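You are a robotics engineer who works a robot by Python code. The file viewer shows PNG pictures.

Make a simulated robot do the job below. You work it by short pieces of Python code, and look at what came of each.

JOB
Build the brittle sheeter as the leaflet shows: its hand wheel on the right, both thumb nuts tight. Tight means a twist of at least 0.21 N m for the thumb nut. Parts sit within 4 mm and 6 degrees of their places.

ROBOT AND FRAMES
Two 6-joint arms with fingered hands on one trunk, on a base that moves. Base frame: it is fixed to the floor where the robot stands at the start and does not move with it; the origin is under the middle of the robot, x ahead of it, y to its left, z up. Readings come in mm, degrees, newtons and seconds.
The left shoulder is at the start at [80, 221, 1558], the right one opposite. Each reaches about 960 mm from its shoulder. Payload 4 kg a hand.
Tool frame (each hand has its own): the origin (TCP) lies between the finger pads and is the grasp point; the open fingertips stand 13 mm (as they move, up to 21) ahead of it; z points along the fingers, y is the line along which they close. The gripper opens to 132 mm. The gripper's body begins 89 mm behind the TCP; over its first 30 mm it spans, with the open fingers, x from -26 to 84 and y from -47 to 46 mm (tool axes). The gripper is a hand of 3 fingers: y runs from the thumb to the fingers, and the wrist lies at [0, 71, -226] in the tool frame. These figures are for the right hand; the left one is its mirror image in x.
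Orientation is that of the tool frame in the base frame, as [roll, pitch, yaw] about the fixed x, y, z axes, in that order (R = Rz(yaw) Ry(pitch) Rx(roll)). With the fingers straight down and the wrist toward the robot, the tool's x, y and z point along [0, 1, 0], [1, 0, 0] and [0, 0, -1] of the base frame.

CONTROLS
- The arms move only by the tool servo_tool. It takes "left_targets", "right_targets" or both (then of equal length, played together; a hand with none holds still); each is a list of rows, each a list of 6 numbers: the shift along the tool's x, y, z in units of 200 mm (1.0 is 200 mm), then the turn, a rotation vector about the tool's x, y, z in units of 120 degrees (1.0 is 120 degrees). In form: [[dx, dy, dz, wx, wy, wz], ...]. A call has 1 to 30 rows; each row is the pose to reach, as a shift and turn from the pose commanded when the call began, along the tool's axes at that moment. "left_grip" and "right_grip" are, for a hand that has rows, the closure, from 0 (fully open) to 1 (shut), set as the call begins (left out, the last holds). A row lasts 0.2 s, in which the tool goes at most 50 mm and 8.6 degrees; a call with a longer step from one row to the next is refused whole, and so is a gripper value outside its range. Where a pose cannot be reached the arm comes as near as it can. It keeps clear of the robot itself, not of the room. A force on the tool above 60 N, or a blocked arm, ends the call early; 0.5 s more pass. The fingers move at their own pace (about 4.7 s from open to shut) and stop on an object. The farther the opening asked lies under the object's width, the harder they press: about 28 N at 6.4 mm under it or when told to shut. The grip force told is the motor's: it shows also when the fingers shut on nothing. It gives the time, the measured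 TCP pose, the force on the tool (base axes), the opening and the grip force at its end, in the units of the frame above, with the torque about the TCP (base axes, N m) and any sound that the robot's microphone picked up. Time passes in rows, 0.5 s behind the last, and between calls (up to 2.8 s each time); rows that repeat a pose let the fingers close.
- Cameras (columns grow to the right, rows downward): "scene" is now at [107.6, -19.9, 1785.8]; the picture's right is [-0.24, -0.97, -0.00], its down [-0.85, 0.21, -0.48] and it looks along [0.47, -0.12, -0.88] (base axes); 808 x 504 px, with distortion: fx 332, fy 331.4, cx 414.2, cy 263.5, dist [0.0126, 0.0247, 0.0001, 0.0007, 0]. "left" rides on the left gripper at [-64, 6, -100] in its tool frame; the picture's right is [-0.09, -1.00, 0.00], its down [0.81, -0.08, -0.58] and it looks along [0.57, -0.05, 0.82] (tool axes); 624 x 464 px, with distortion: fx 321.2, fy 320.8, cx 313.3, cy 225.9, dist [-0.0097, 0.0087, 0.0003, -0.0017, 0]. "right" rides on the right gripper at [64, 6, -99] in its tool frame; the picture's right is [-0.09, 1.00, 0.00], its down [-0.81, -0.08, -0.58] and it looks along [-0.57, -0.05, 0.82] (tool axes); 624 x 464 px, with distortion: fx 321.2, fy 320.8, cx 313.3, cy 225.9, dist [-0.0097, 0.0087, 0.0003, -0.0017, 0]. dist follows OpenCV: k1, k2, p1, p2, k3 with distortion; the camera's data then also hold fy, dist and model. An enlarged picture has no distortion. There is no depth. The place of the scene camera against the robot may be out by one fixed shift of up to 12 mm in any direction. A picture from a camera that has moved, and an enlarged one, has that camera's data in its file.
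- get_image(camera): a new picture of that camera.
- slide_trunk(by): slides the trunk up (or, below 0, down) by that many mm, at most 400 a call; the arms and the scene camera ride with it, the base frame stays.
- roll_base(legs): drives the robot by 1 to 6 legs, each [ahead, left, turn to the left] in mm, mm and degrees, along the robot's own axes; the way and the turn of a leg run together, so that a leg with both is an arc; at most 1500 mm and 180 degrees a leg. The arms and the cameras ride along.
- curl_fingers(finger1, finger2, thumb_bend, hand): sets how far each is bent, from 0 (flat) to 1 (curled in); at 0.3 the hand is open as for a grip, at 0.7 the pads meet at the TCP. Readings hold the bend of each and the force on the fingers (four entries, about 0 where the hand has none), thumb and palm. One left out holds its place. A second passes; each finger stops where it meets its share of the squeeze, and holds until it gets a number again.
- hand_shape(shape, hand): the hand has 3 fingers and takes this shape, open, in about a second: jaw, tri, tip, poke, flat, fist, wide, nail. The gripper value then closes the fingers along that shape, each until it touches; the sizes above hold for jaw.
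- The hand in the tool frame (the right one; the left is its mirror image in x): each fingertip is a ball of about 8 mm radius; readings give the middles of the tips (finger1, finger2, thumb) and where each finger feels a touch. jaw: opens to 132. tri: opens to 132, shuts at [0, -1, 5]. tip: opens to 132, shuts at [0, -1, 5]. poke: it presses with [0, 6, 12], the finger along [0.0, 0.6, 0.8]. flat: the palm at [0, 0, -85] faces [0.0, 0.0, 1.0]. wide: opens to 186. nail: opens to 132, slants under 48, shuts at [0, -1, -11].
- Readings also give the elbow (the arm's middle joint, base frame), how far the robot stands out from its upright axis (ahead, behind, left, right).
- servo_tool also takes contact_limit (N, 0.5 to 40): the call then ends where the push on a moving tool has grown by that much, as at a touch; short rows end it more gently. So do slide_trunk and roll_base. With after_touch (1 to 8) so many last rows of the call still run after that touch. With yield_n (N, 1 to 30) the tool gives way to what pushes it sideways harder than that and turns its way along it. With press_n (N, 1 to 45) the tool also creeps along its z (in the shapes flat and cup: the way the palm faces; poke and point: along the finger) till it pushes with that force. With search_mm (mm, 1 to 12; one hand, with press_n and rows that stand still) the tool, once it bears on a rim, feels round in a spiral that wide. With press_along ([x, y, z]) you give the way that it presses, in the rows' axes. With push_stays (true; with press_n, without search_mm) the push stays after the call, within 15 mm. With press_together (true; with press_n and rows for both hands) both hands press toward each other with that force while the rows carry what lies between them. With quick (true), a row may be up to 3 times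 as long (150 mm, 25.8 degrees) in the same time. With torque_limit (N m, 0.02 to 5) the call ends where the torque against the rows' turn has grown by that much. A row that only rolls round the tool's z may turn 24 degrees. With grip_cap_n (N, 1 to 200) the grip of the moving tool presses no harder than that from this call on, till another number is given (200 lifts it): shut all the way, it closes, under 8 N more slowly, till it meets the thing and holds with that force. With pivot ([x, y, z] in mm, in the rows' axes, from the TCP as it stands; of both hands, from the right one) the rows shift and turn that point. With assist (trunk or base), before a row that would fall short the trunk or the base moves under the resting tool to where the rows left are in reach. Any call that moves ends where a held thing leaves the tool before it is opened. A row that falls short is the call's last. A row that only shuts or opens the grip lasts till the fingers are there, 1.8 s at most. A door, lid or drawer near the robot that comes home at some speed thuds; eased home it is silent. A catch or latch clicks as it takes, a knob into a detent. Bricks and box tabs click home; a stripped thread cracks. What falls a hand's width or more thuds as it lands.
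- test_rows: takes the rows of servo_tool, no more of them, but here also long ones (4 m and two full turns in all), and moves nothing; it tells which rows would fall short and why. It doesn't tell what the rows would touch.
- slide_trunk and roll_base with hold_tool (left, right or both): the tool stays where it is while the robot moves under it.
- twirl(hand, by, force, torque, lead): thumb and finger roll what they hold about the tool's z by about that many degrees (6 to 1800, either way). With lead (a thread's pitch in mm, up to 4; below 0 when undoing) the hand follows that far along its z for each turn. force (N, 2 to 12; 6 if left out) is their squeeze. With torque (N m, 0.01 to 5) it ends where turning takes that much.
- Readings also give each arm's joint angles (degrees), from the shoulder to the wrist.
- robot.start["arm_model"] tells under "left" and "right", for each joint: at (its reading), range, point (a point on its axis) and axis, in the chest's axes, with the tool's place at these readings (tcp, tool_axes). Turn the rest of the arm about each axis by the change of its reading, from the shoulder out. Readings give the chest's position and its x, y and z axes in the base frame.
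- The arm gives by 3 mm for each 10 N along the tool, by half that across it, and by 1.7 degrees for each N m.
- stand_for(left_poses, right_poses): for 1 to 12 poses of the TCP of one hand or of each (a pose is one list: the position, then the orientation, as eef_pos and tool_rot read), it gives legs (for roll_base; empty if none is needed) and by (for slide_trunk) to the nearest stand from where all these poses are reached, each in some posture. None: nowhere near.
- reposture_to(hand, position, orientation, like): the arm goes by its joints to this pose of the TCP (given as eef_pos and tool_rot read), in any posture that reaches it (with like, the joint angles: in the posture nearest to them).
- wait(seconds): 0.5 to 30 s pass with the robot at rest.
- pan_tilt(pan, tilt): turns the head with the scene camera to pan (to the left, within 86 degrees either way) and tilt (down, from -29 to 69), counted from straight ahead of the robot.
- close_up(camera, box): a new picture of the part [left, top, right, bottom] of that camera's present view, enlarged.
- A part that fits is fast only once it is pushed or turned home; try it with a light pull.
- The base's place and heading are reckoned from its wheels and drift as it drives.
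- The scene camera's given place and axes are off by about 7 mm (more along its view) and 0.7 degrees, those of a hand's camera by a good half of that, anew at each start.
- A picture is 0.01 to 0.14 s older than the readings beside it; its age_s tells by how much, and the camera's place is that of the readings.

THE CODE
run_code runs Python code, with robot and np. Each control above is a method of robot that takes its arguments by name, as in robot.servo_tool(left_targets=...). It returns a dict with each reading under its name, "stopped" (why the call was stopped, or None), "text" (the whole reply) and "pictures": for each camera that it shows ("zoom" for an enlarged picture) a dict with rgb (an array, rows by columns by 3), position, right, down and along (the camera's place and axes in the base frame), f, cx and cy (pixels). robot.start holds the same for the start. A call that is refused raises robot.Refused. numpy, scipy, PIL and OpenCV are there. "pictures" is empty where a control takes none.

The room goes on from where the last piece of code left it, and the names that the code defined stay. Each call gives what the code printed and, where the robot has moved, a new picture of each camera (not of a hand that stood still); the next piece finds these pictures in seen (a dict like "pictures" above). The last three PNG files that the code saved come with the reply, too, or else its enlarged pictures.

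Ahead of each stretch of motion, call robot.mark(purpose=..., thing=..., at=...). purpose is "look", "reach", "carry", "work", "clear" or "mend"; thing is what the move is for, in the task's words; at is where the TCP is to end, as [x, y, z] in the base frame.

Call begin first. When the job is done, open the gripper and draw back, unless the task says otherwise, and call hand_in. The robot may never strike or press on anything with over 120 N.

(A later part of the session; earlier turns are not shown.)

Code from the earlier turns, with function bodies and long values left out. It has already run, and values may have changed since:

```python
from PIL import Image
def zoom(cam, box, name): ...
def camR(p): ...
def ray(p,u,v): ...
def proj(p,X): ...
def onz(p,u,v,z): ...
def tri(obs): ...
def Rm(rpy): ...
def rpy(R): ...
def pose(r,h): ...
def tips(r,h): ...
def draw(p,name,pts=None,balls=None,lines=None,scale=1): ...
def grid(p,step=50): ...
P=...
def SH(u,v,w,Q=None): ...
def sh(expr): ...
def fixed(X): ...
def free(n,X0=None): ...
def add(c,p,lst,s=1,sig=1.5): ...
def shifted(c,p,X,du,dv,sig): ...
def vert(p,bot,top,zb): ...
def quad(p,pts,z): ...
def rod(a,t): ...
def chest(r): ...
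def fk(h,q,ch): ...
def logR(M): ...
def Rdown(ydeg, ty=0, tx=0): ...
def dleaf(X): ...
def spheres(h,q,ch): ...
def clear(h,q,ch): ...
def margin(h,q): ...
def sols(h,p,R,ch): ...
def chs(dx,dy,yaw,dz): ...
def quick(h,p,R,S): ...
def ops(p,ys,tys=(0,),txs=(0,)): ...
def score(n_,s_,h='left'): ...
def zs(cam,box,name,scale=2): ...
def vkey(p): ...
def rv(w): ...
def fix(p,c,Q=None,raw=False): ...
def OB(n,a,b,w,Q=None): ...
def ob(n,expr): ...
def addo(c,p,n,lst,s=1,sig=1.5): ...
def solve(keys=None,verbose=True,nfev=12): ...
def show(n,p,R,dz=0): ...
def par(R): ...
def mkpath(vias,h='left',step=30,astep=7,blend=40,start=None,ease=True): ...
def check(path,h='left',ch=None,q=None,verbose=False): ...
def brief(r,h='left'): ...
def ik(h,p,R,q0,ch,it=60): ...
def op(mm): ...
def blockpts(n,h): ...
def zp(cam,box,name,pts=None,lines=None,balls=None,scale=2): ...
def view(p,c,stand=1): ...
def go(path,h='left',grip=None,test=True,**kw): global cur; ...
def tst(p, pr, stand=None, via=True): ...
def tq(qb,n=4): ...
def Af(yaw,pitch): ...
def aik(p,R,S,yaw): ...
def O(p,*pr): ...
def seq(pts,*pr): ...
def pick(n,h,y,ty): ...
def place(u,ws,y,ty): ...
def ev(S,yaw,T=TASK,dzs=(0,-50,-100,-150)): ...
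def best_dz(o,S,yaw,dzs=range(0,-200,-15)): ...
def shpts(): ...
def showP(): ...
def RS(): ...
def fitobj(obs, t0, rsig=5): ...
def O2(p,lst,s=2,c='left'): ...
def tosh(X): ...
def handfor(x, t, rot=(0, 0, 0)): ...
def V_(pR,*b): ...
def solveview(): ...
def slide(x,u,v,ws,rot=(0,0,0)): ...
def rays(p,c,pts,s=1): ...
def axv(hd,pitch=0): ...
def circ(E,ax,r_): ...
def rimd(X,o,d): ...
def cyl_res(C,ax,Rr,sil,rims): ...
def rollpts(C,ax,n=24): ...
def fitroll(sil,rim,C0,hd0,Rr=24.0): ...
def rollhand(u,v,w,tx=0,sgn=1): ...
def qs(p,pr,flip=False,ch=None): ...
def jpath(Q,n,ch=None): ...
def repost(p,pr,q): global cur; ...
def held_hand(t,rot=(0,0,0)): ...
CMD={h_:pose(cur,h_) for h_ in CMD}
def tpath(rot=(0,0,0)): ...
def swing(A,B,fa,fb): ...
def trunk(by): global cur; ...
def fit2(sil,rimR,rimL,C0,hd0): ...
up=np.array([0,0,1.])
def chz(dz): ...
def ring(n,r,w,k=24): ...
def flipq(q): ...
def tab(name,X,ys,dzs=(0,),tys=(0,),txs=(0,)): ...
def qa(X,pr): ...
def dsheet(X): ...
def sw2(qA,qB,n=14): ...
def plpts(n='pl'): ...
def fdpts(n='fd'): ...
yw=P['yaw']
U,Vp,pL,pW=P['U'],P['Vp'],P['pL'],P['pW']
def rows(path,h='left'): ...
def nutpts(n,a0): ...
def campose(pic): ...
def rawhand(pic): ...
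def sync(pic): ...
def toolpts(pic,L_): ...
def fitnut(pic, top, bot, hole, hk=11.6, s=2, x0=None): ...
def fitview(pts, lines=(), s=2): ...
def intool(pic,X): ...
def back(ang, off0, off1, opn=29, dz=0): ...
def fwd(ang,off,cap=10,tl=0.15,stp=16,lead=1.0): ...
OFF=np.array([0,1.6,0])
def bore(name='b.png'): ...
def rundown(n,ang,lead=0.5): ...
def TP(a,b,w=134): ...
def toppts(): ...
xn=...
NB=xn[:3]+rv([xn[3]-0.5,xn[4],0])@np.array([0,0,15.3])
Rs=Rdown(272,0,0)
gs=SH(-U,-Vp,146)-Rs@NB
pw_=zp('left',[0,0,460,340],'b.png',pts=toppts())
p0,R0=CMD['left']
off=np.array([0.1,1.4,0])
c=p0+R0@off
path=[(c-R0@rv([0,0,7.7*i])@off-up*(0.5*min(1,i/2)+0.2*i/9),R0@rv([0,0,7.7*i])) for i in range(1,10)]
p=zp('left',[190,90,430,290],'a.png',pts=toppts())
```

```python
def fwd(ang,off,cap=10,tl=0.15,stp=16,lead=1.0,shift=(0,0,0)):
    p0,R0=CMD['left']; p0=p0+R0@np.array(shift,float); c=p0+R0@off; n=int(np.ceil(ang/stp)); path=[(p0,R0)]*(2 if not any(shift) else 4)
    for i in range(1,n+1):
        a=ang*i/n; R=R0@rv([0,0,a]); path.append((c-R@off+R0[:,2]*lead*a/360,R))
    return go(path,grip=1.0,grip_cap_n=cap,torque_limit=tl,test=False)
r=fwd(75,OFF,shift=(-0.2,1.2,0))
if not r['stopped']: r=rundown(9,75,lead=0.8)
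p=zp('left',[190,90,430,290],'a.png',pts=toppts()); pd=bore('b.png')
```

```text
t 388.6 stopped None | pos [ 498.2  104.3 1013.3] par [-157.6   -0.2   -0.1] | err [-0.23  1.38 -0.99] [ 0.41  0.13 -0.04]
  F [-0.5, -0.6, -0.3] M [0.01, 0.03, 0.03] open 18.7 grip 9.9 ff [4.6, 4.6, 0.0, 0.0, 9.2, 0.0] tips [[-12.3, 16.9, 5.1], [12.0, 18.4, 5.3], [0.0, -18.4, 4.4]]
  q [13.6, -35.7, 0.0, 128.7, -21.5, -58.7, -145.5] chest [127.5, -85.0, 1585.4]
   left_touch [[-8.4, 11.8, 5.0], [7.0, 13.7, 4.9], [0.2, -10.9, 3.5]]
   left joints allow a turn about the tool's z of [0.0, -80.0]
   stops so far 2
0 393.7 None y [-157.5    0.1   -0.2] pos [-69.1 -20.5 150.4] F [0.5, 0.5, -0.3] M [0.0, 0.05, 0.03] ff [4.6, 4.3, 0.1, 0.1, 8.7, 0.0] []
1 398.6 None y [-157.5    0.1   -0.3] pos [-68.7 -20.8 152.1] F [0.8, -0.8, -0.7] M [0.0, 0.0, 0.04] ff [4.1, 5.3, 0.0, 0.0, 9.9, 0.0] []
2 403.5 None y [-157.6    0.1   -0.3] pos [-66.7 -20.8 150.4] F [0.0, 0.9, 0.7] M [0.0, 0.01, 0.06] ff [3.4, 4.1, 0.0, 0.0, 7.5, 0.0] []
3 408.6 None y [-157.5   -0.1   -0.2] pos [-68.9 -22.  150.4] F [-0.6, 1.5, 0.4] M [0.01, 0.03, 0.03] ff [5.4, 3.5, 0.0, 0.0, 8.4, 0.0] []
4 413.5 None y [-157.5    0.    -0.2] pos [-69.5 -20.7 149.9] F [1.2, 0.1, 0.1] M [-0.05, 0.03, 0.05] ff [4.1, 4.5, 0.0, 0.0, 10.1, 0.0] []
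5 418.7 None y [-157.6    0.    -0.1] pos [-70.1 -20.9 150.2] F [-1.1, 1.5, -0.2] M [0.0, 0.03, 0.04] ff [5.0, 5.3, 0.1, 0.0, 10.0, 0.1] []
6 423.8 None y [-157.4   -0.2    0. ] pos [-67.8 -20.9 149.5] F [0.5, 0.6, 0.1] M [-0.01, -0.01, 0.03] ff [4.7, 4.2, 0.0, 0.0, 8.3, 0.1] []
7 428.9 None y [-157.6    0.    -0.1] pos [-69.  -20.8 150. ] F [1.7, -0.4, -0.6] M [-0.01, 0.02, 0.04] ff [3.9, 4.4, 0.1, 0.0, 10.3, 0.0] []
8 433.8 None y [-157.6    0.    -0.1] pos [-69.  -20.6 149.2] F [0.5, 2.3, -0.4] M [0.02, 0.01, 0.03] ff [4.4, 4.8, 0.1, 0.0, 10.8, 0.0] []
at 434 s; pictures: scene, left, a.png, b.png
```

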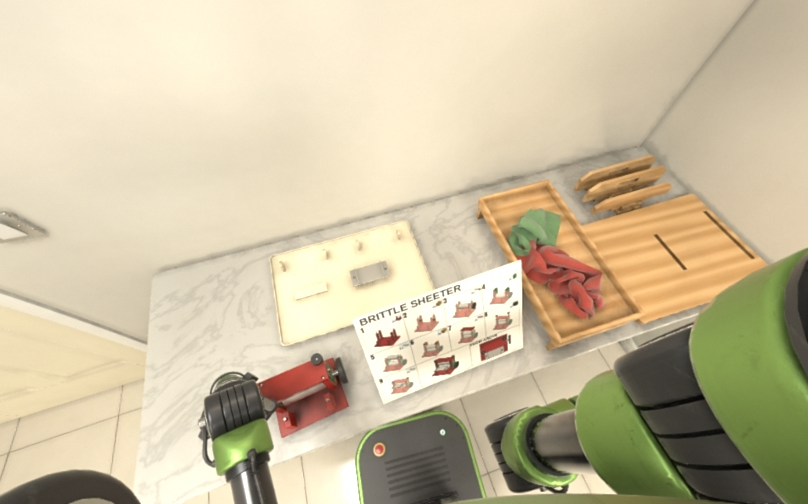

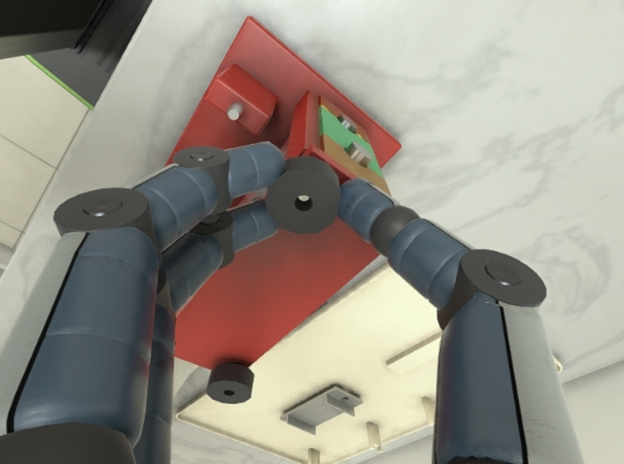

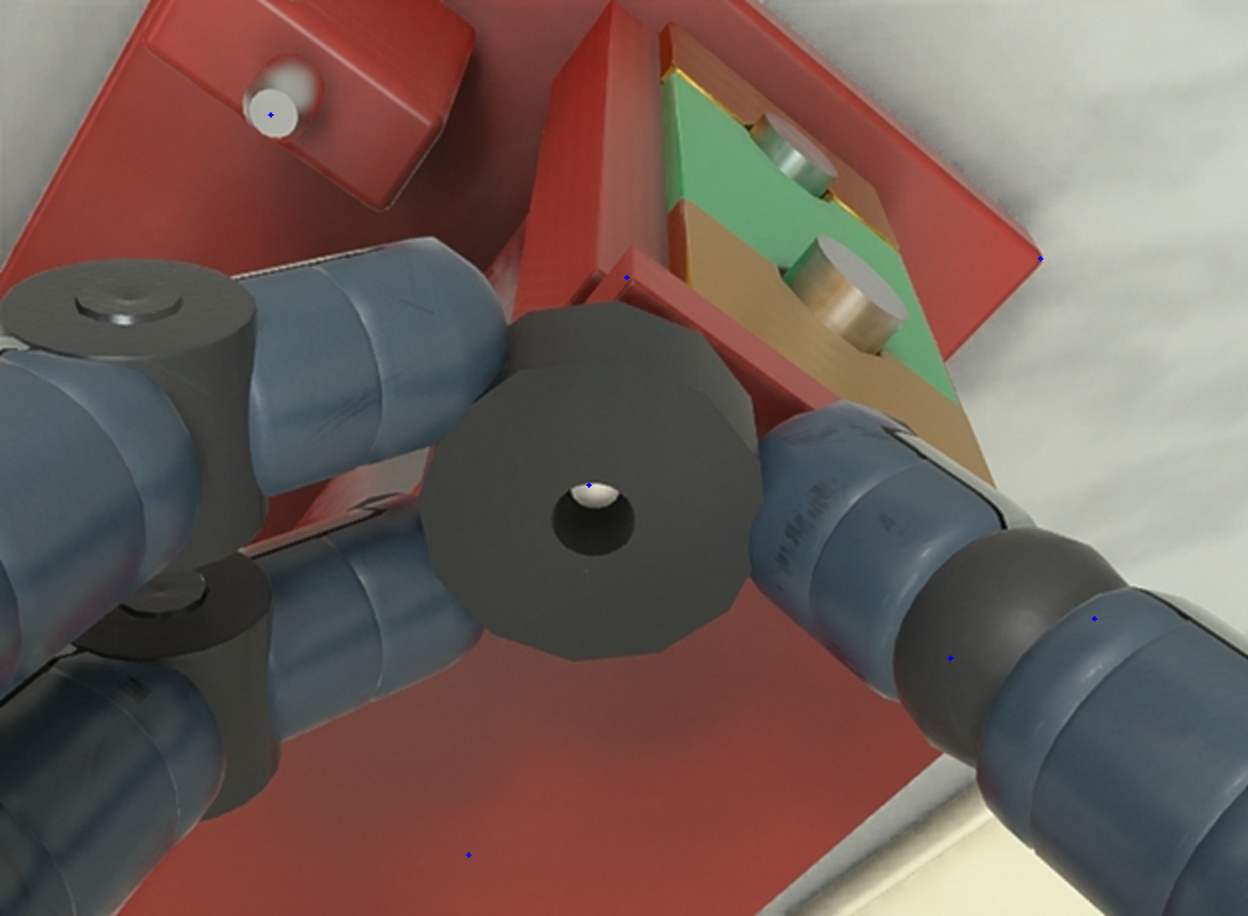

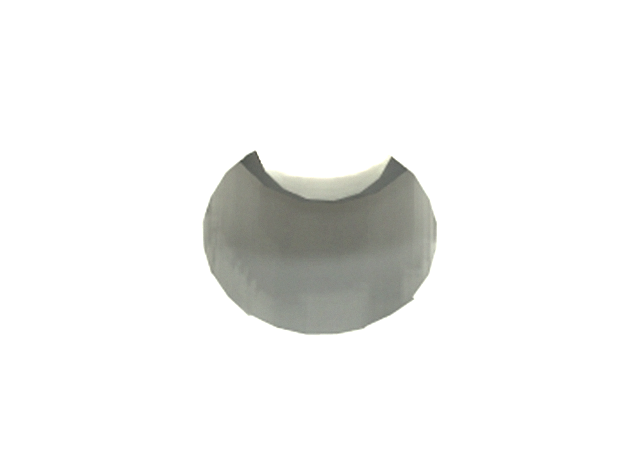

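```python
r=rundown(8,75,lead=0.4)
def bore(name='b.png'):
    pd=robot.close_up(camera='left',box=[279,185,327,221])['pictures']['zoom']; im=pd['rgb'].astype(float)
    Image.fromarray(np.clip(im*1.3,0,255).astype(np.uint8)).save(name); return pd
p=zp('left',[190,90,430,290],'a.png',pts=toppts()); pd=bore('b.png')
```

```text
0 438.7 None y [-157.5   -0.1    0. ] pos [-69.7 -21.7 148.9] F [-1.6, -1.4, -0.7] M [-0.05, 0.06, 0.01] ff [4.7, 5.8, 0.0, 0.0, 8.2, 0.0] []
1 443.7 None y [-157.7   -0.1    0. ] pos [-68.9 -21.3 149.8] F [-1.5, 3.0, 0.5] M [0.04, 0.01, 0.02] ff [5.7, 3.8, 0.0, 0.0, 8.7, 0.1] []
2 449.6 None y [-157.4    0.1   -0.3] pos [-67.5 -21.3 148.9] F [-1.0, 2.3, 0.0] M [0.0, 0.01, -0.01] ff [4.1, 3.0, 0.0, 0.1, 5.9, 0.0] []
3 455.4 None y [-157.6    0.    -0.2] pos [-68.3 -20.4 147.9] F [-2.0, 3.3, -0.2] M [-0.01, 0.04, -0.02] ff [4.6, 4.5, 0.1, 0.0, 7.8, 0.0] []
4 460.3 None y [-157.7    0.    -0.2] pos [-66.8 -21.4 149.1] F [-2.1, 3.4, 0.6] M [0.02, 0.06, 0.0] ff [6.6, 4.3, 0.1, 0.0, 10.2, 0.0] []
5 466.2 None y [-157.8    0.     0. ] pos [-67.7 -22.1 148.1] F [-1.4, 4.0, -0.8] M [0.04, 0.08, 0.01] ff [6.6, 2.9, 0.0, 0.1, 8.1, 0.1] []
6 472.2 None y [-157.6    0.    -0.2] pos [-68.3 -22.4 147.7] F [-2.0, 2.2, 0.7] M [0.01, 0.04, 0.06] ff [3.5, 3.2, 0.0, 0.0, 5.8, 0.0] []
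7 477.1 None y [-157.5   -0.3    0. ] pos [-68.2 -20.5 147.5] F [-3.0, 5.3, 0.1] M [0.01, 0.03, 0.11] ff [5.2, 4.7, 0.0, 0.0, 9.7, 0.1] []
at 477 s; pictures: scene, a.png, b.png
```

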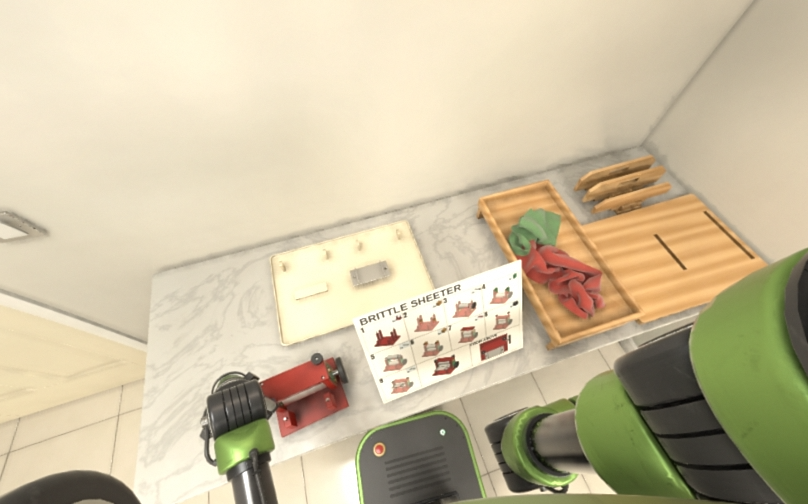

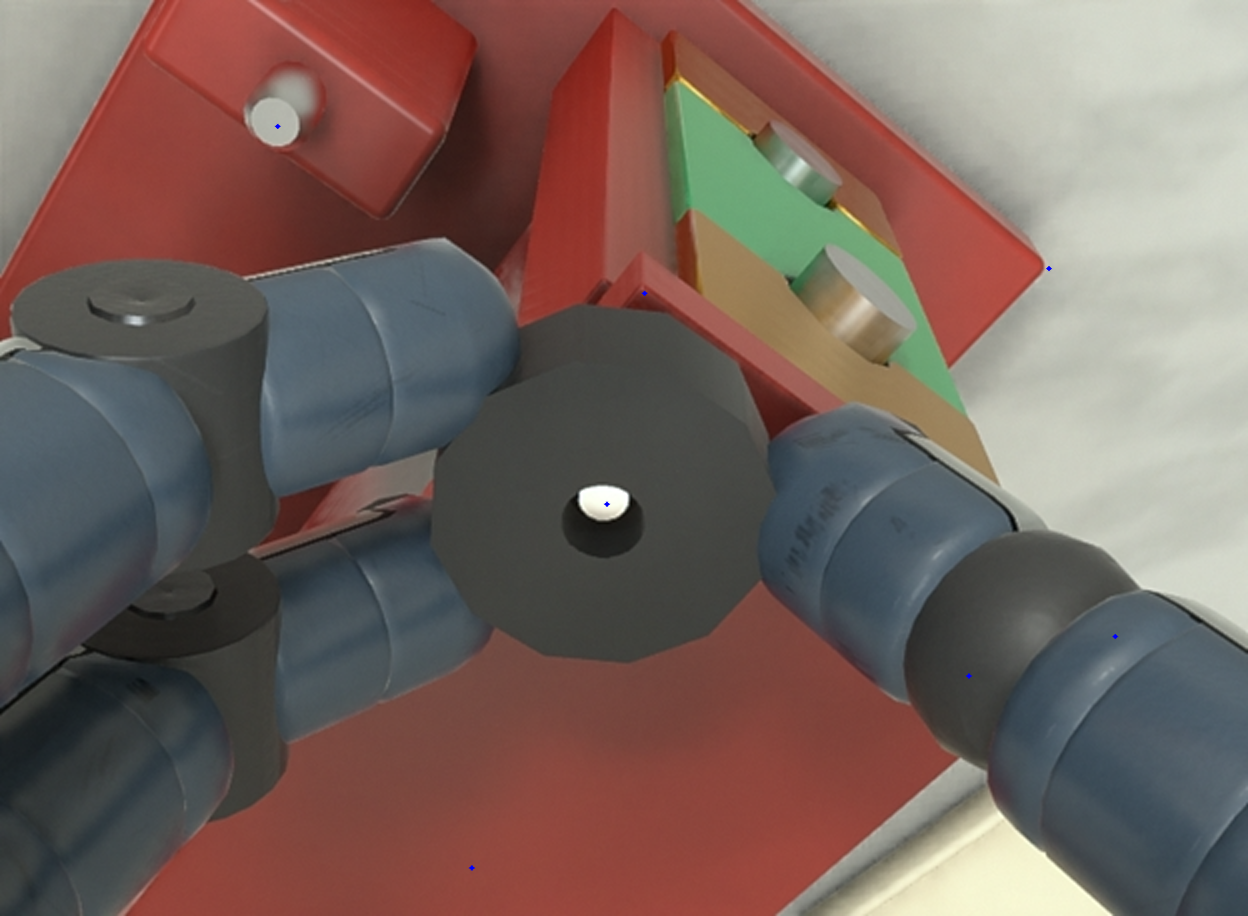

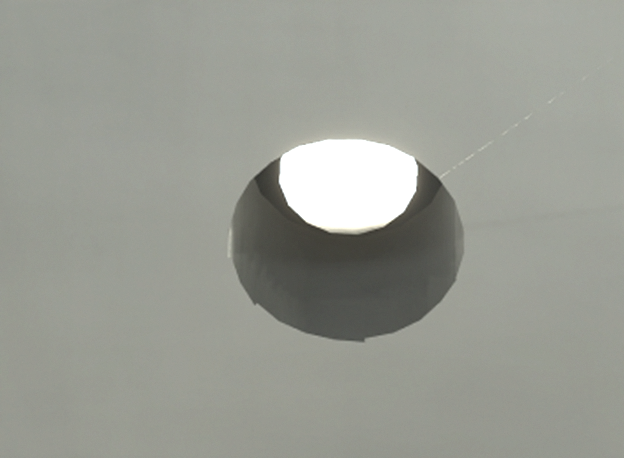

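```python
r=back(74,np.array([-1.0,0.9,0]),np.array([0,1.8,0]),dz=-0.5)
p=zp('left',[190,90,430,290],'a.png',pts=toppts()); pd=bore('b.png')
```

```text
t 480.6 stopped None | pos [ 497.1  104.8 1011.6] par [-83.5   0.2  -0.1] | err [ 0.13 -0.26  0.66] [-0.17 -0.22  0.08]
  F [0.7, -0.8, 0.1] M [0.0, -0.03, 0.03] open 27.9 grip 0.0 ff [0.0, 0.1, 0.0, 0.0, 0.0, 0.0] tips [[-11.9, 22.5, 5.0], [13.0, 23.2, 6.0], [0.4, -24.3, 3.6]]
  q [5.3, -23.0, 0.0, 121.2, -39.5, -109.7, -78.6] chest [129.1, -86.5, 1586.9]
   left joints allow a turn about the tool's z of [70.0, -10.0]
   stops so far 2
at 481 s; pictures: scene, left, a.png, b.png
```

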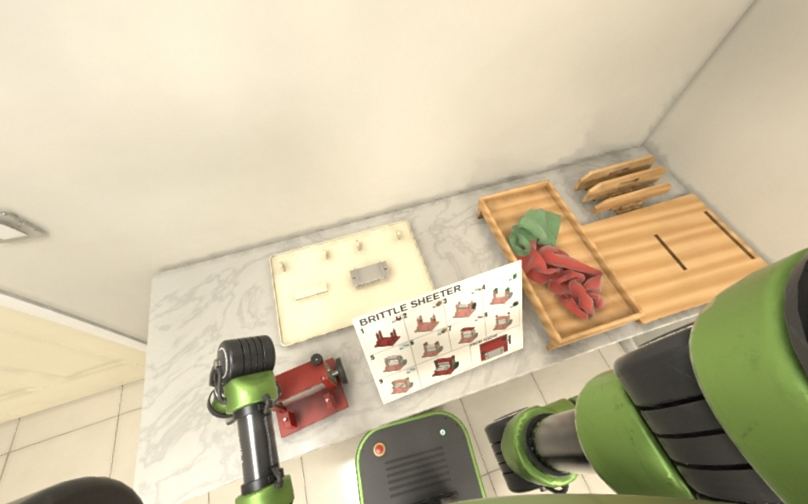

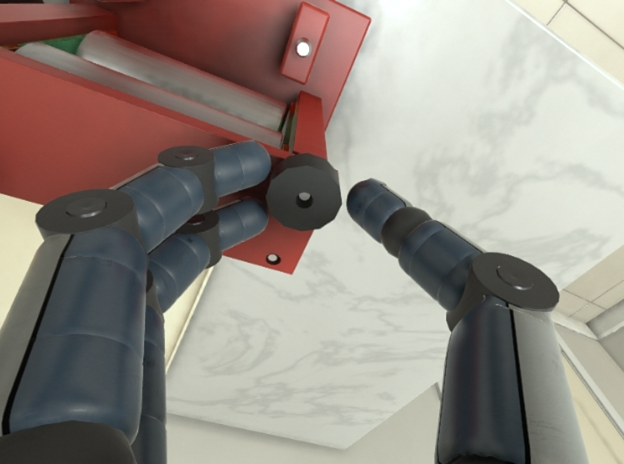

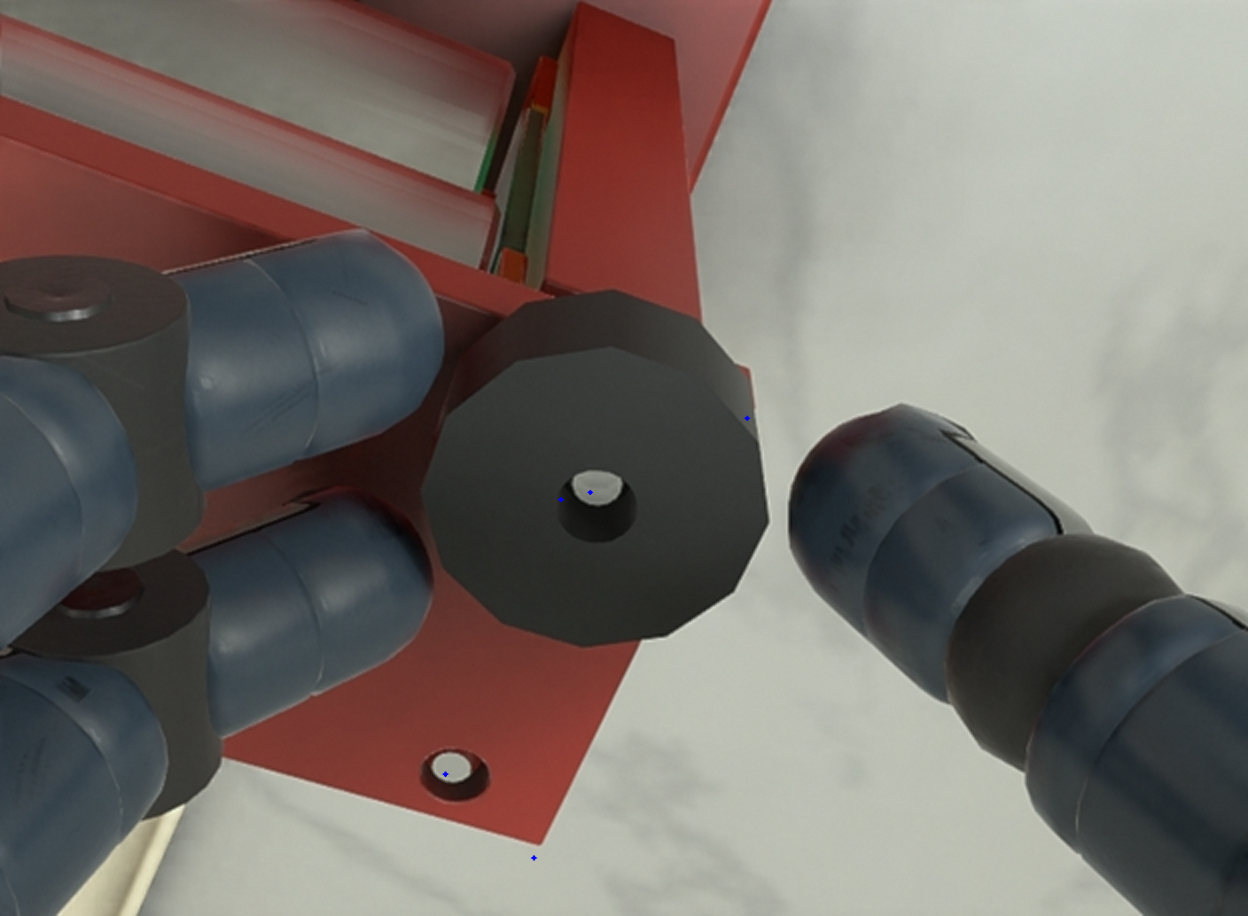

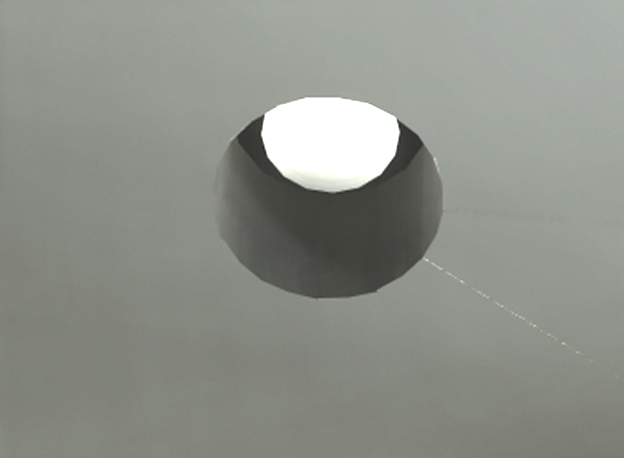

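```python
r=fwd(74,np.array([0,1.6,0]),cap=28,tl=0.33,stp=4,lead=0.2,shift=(0,-0.5,0))
p=zp('left',[190,90,430,290],'a.png',pts=toppts()); pd=bore('b.png')
```

```text
t 486.6 stopped None | pos [ 498.9  104.8 1010.5] par [-157.1    0.1   -0.2] | err [ 0.29  0.3  -0.6 ] [-0.21  0.2   0.45]
  F [1.8, 0.3, -0.1] M [-0.01, 0.03, 0.15] open 18.5 grip 27.8 ff [11.4, 16.6, 0.1, 0.1, 26.8, 0.0] tips [[-12.0, 16.7, 4.7], [11.9, 14.9, 4.5], [0.0, -17.0, 3.5]]
  q [13.8, -35.6, 0.0, 128.2, -21.3, -58.4, -145.1] chest [129.1, -86.3, 1586.8]
   left_touch [[-8.3, 13.3, 4.0], [8.0, 11.2, 4.2], [-0.2, -11.8, 3.2]]
   left joints allow a turn about the tool's z of [0.0, -80.0]
   stops so far 2
at 487 s; pictures: scene, left, a.png, b.png
```

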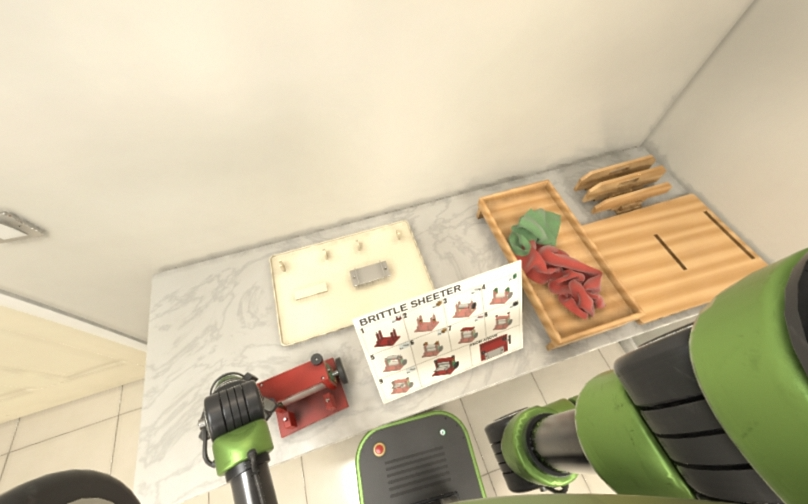

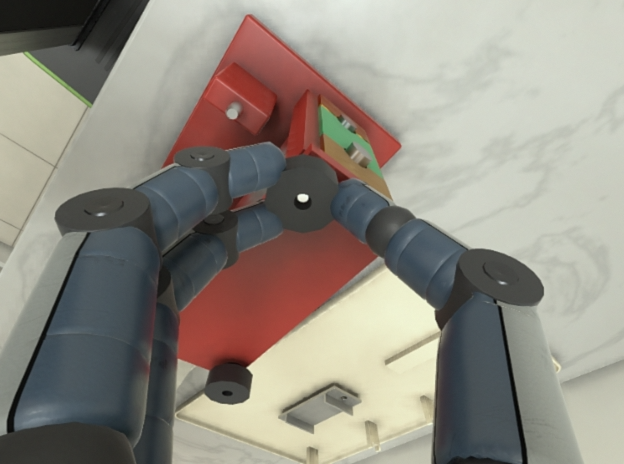

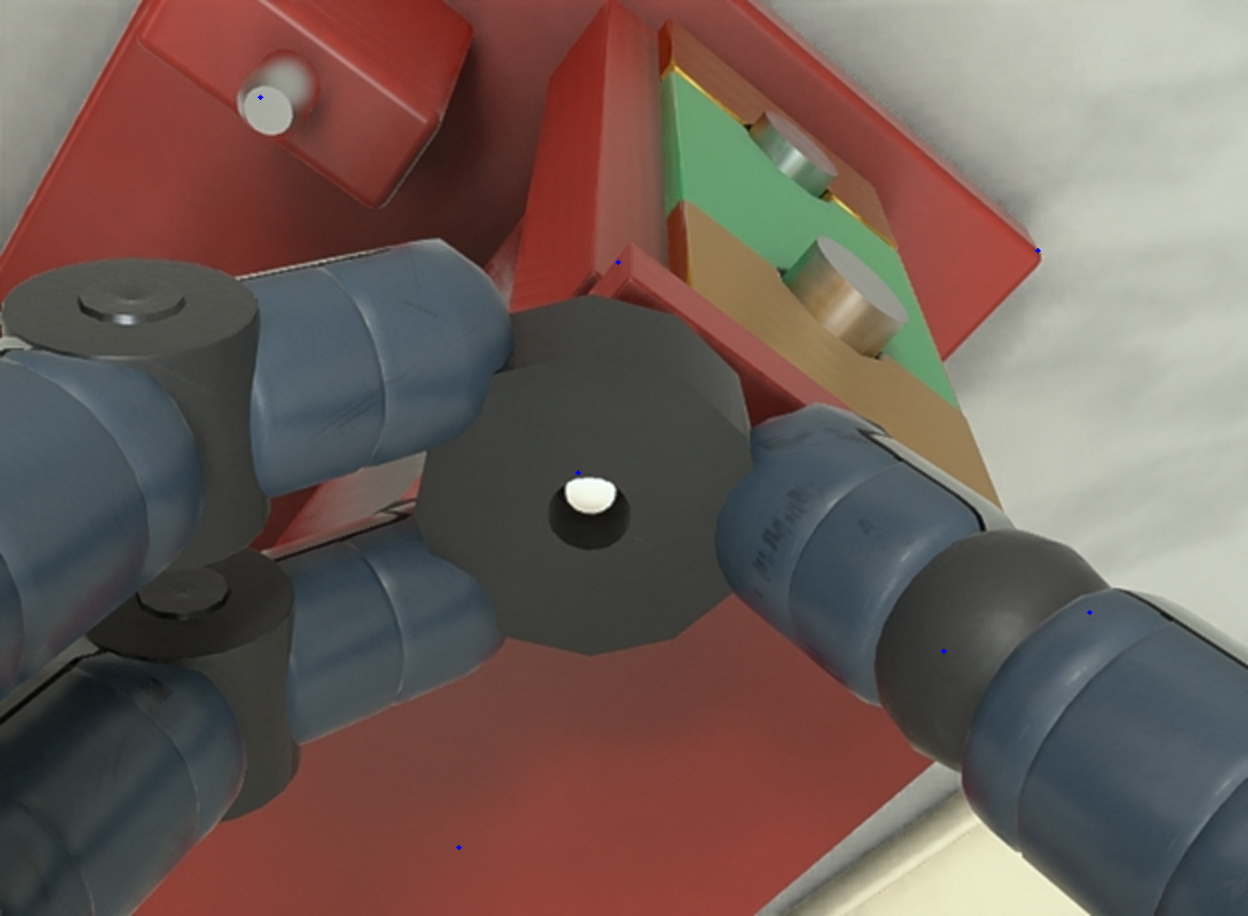

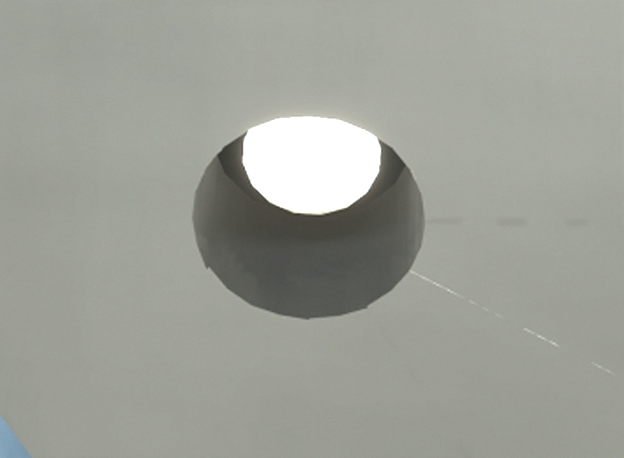

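```python
r=back(74,np.array([0,1.6,0]),np.array([0,1.8,0]))
r=fwd(74,np.array([0,1.8,0]),cap=28,tl=0.34,stp=3.5,lead=0.2)
p=zp('left',[190,90,430,290],'a.png',pts=toppts()); pd=bore('b.png')
```

```text
t 488.8 stopped None | pos [ 498.1  105.4 1011.8] par [-83.5   0.1   0. ] | err [ 1.08 -0.36  0.88] [ 0.04 -0.1  -0.08]
  F [-0.3, -0.3, 0.7] M [-0.01, 0.01, 0.01] open 28.0 grip 0.0 ff [0.0, 0.0, 0.0, 0.0, 0.0, 0.0] tips [[-12.1, 23.4, 5.4], [11.7, 22.1, 4.7], [0.0, -23.1, 3.9]]
  q [5.3, -23.0, 0.0, 121.1, -39.6, -109.7, -78.7] chest [129.0, -86.5, 1586.9]
   left joints allow a turn about the tool's z of [70.0, -10.0]
   stops so far 2
t 496.1 stopped None | pos [ 498.7  104.7 1011.4] par [-157.     0.    -0.4] | err [-0.51  0.14  0.26] [-0.14  0.39  0.44]
  F [0.4, 1.8, 0.2] M [0.0, 0.03, 0.3] open 19.3 grip 27.3 ff [11.4, 15.5, 0.1, 0.0, 30.1, 0.1] tips [[-11.8, 16.0, 5.0], [11.6, 16.4, 4.9], [-0.5, -17.5, 3.1]]
  q [13.9, -35.6, 0.0, 128.2, -21.5, -58.6, -145.1] chest [128.9, -85.2, 1587.1]
   left_touch [[-9.0, 12.3, 5.6], [9.6, 13.6, 5.6], [2.2, -11.3, 2.9]]
   left joints allow a turn about the tool's z of [0.0, -80.0]
   stops so far 2
at 496 s; pictures: scene, a.png, b.png
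```

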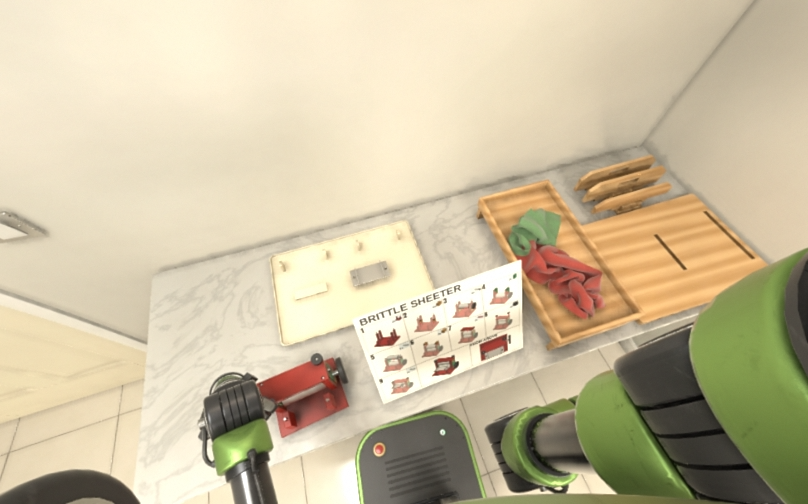

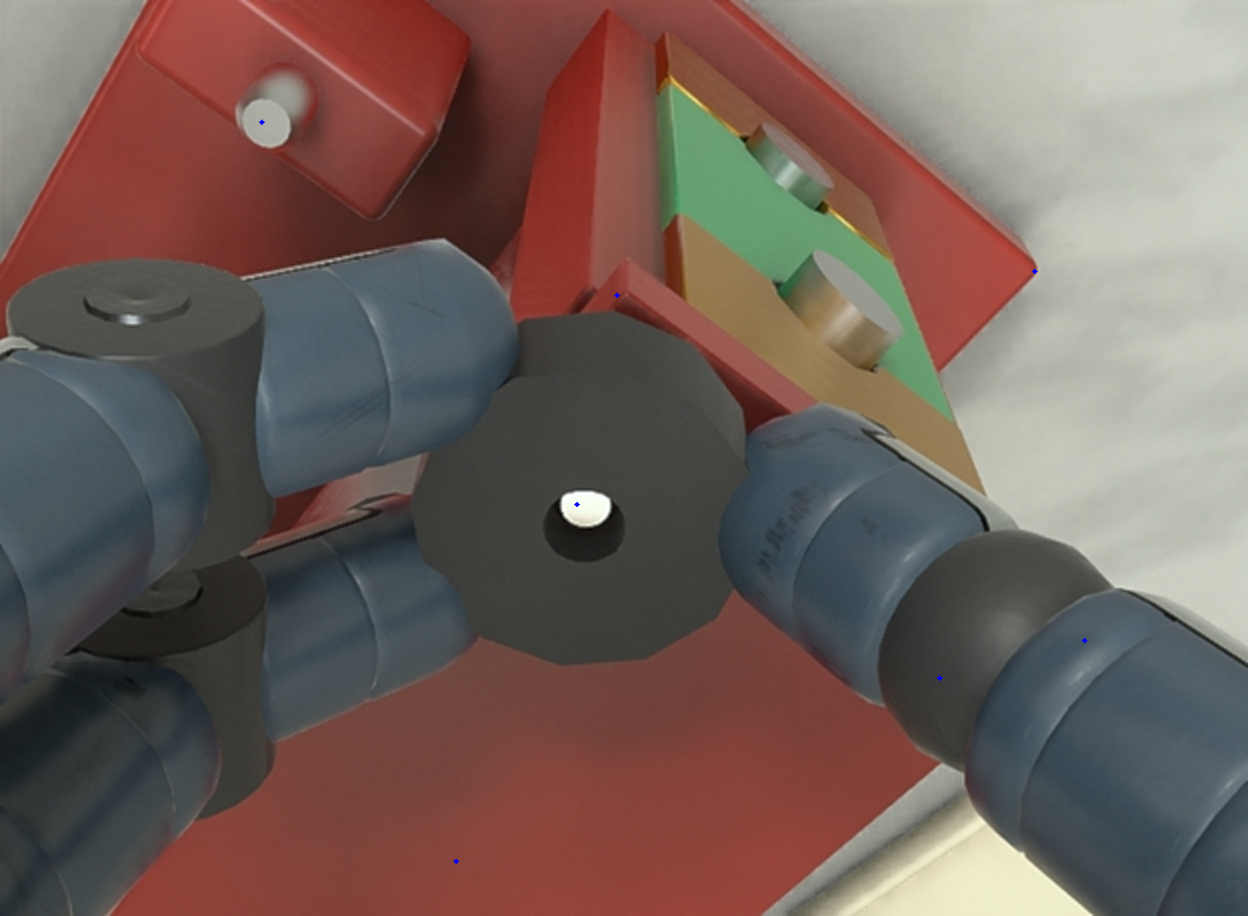

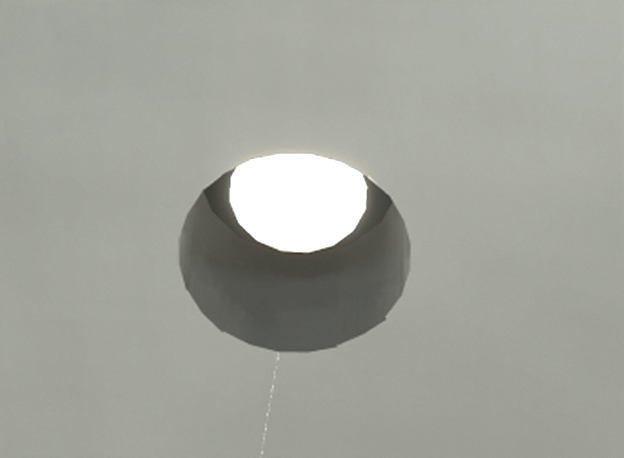

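```python
pl_=zp('scene',[378,345,470,402],'a.png',scale=1.6)
pl2=zp('scene',[465,325,525,365],'b.png',scale=1.3)
tab('fd255',OB('fd',0,7,21),[255],(-20,-40,-60,-80,-100,-120),tys=(0,5,10))
tab('fd75',OB('fd',0,-7,21),[75],(-20,-40,-60))
tab('fdS',SH(0,P['Vs']-7,80),[yw+270],(0,-20),tys=(0,5,10))
tab('fdS+',SH(0,P['Vs']-20,100),[yw+270],(0,),tys=(0,5,10))
```

```text
fd255 dz -20 y 255 0 0 --
fd255 dz -20 y 255 5 0 --
fd255 dz -20 y 255 10 0 --
fd255 dz -40 y 255 0 0 --
fd255 dz -40 y 255 5 0 --
fd255 dz -40 y 255 10 0 --
fd255 dz -60 y 255 0 0 --
fd255 dz -60 y 255 5 0 --
fd255 dz -60 y 255 10 0 [-29.  40.  31. -37. -89. -45.] flip [143.  89. 135.] cl 23
fd255 dz -80 y 255 0 0 --
fd255 dz -80 y 255 5 0 [-28.  43.  30. -35. -93. -50.] flip [145.  93. 130.] cl 27
fd255 dz -80 y 255 10 0 [-29.  37.  40. -37. -94. -49.] flip [143.  94. 131.] cl 4
fd255 dz -100 y 255 0 0 [-27.  46.  26. -33. -95. -54.] flip [147.  95. 126.] cl 35
fd255 dz -100 y 255 5 0 [-28.  40.  39. -36. -98. -54.] flip [144.  98. 126.] cl 4
fd255 dz -100 y 255 10 0 [-29.  35.  46. -38. -98. -52.] flip [142.  98. 128.] cl -15
fd255 dz -120 y 255 0 0 [ -27.   43.   36.  -34. -101.  -58.] flip [146. 101. 122.] cl 8
fd255 dz -120 y 255 5 0 [ -28.   38.   45.  -36. -102.  -57.] flip [144. 102. 123.] cl -15
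fd255 dz -120 y 255 10 0 [ -29.   34.   52.  -38. -101.  -55.] flip [142. 101. 125.] cl -31
fd75 dz -20 y 75 0 0 --
fd75 dz -40 y 75 0 0 [-14.  37.  33.  43. -63.  91.] flip [-137.   63.  -89.] cl 62
fd75 dz -60 y 75 0 0 [-14.  34.  42.  41. -67.  95.] flip [-139.   67.  -85.] cl 45
fdS dz 0 y 261 0 0 [ -19.  -28.  113.  -35. -105.  -64.] flip [145. 105. 116.] cl 106
fdS dz 0 y 261 5 0 [ -22.  -30.  115.  -36. -102.  -57.] flip [144. 102. 123.] cl 118
fdS dz 0 y 261 10 0 [ -26.  -33.  115.  -37. -100.  -51.] flip [143. 100. 129.] cl 130
fdS dz -20 y 261 0 0 [ -19.  -28.  117.  -36. -107.  -66.] flip [144. 107. 114.] cl 106
fdS dz -20 y 261 5 0 [ -22.  -31.  118.  -37. -105.  -59.] flip [143. 105. 121.] cl 118
fdS dz -20 y 261 10 0 [ -26.  -33.  119.  -38. -103.  -53.] flip [142. 103. 127.] cl 130
fdS+ dz 0 y 261 0 0 [ -21.  -30.  118.  -35. -108.  -63.] flip [145. 108. 117.] cl 122
fdS+ dz 0 y 261 5 0 [ -25.  -33.  119.  -36. -106.  -57.] flip [144. 106. 123.] cl 135
fdS+ dz 0 y 261 10 0 [ -29.  -35.  120.  -37. -104.  -50.] flip [143. 104. 130.] cl 148
at 496 s; pictures: a.png, b.png
```

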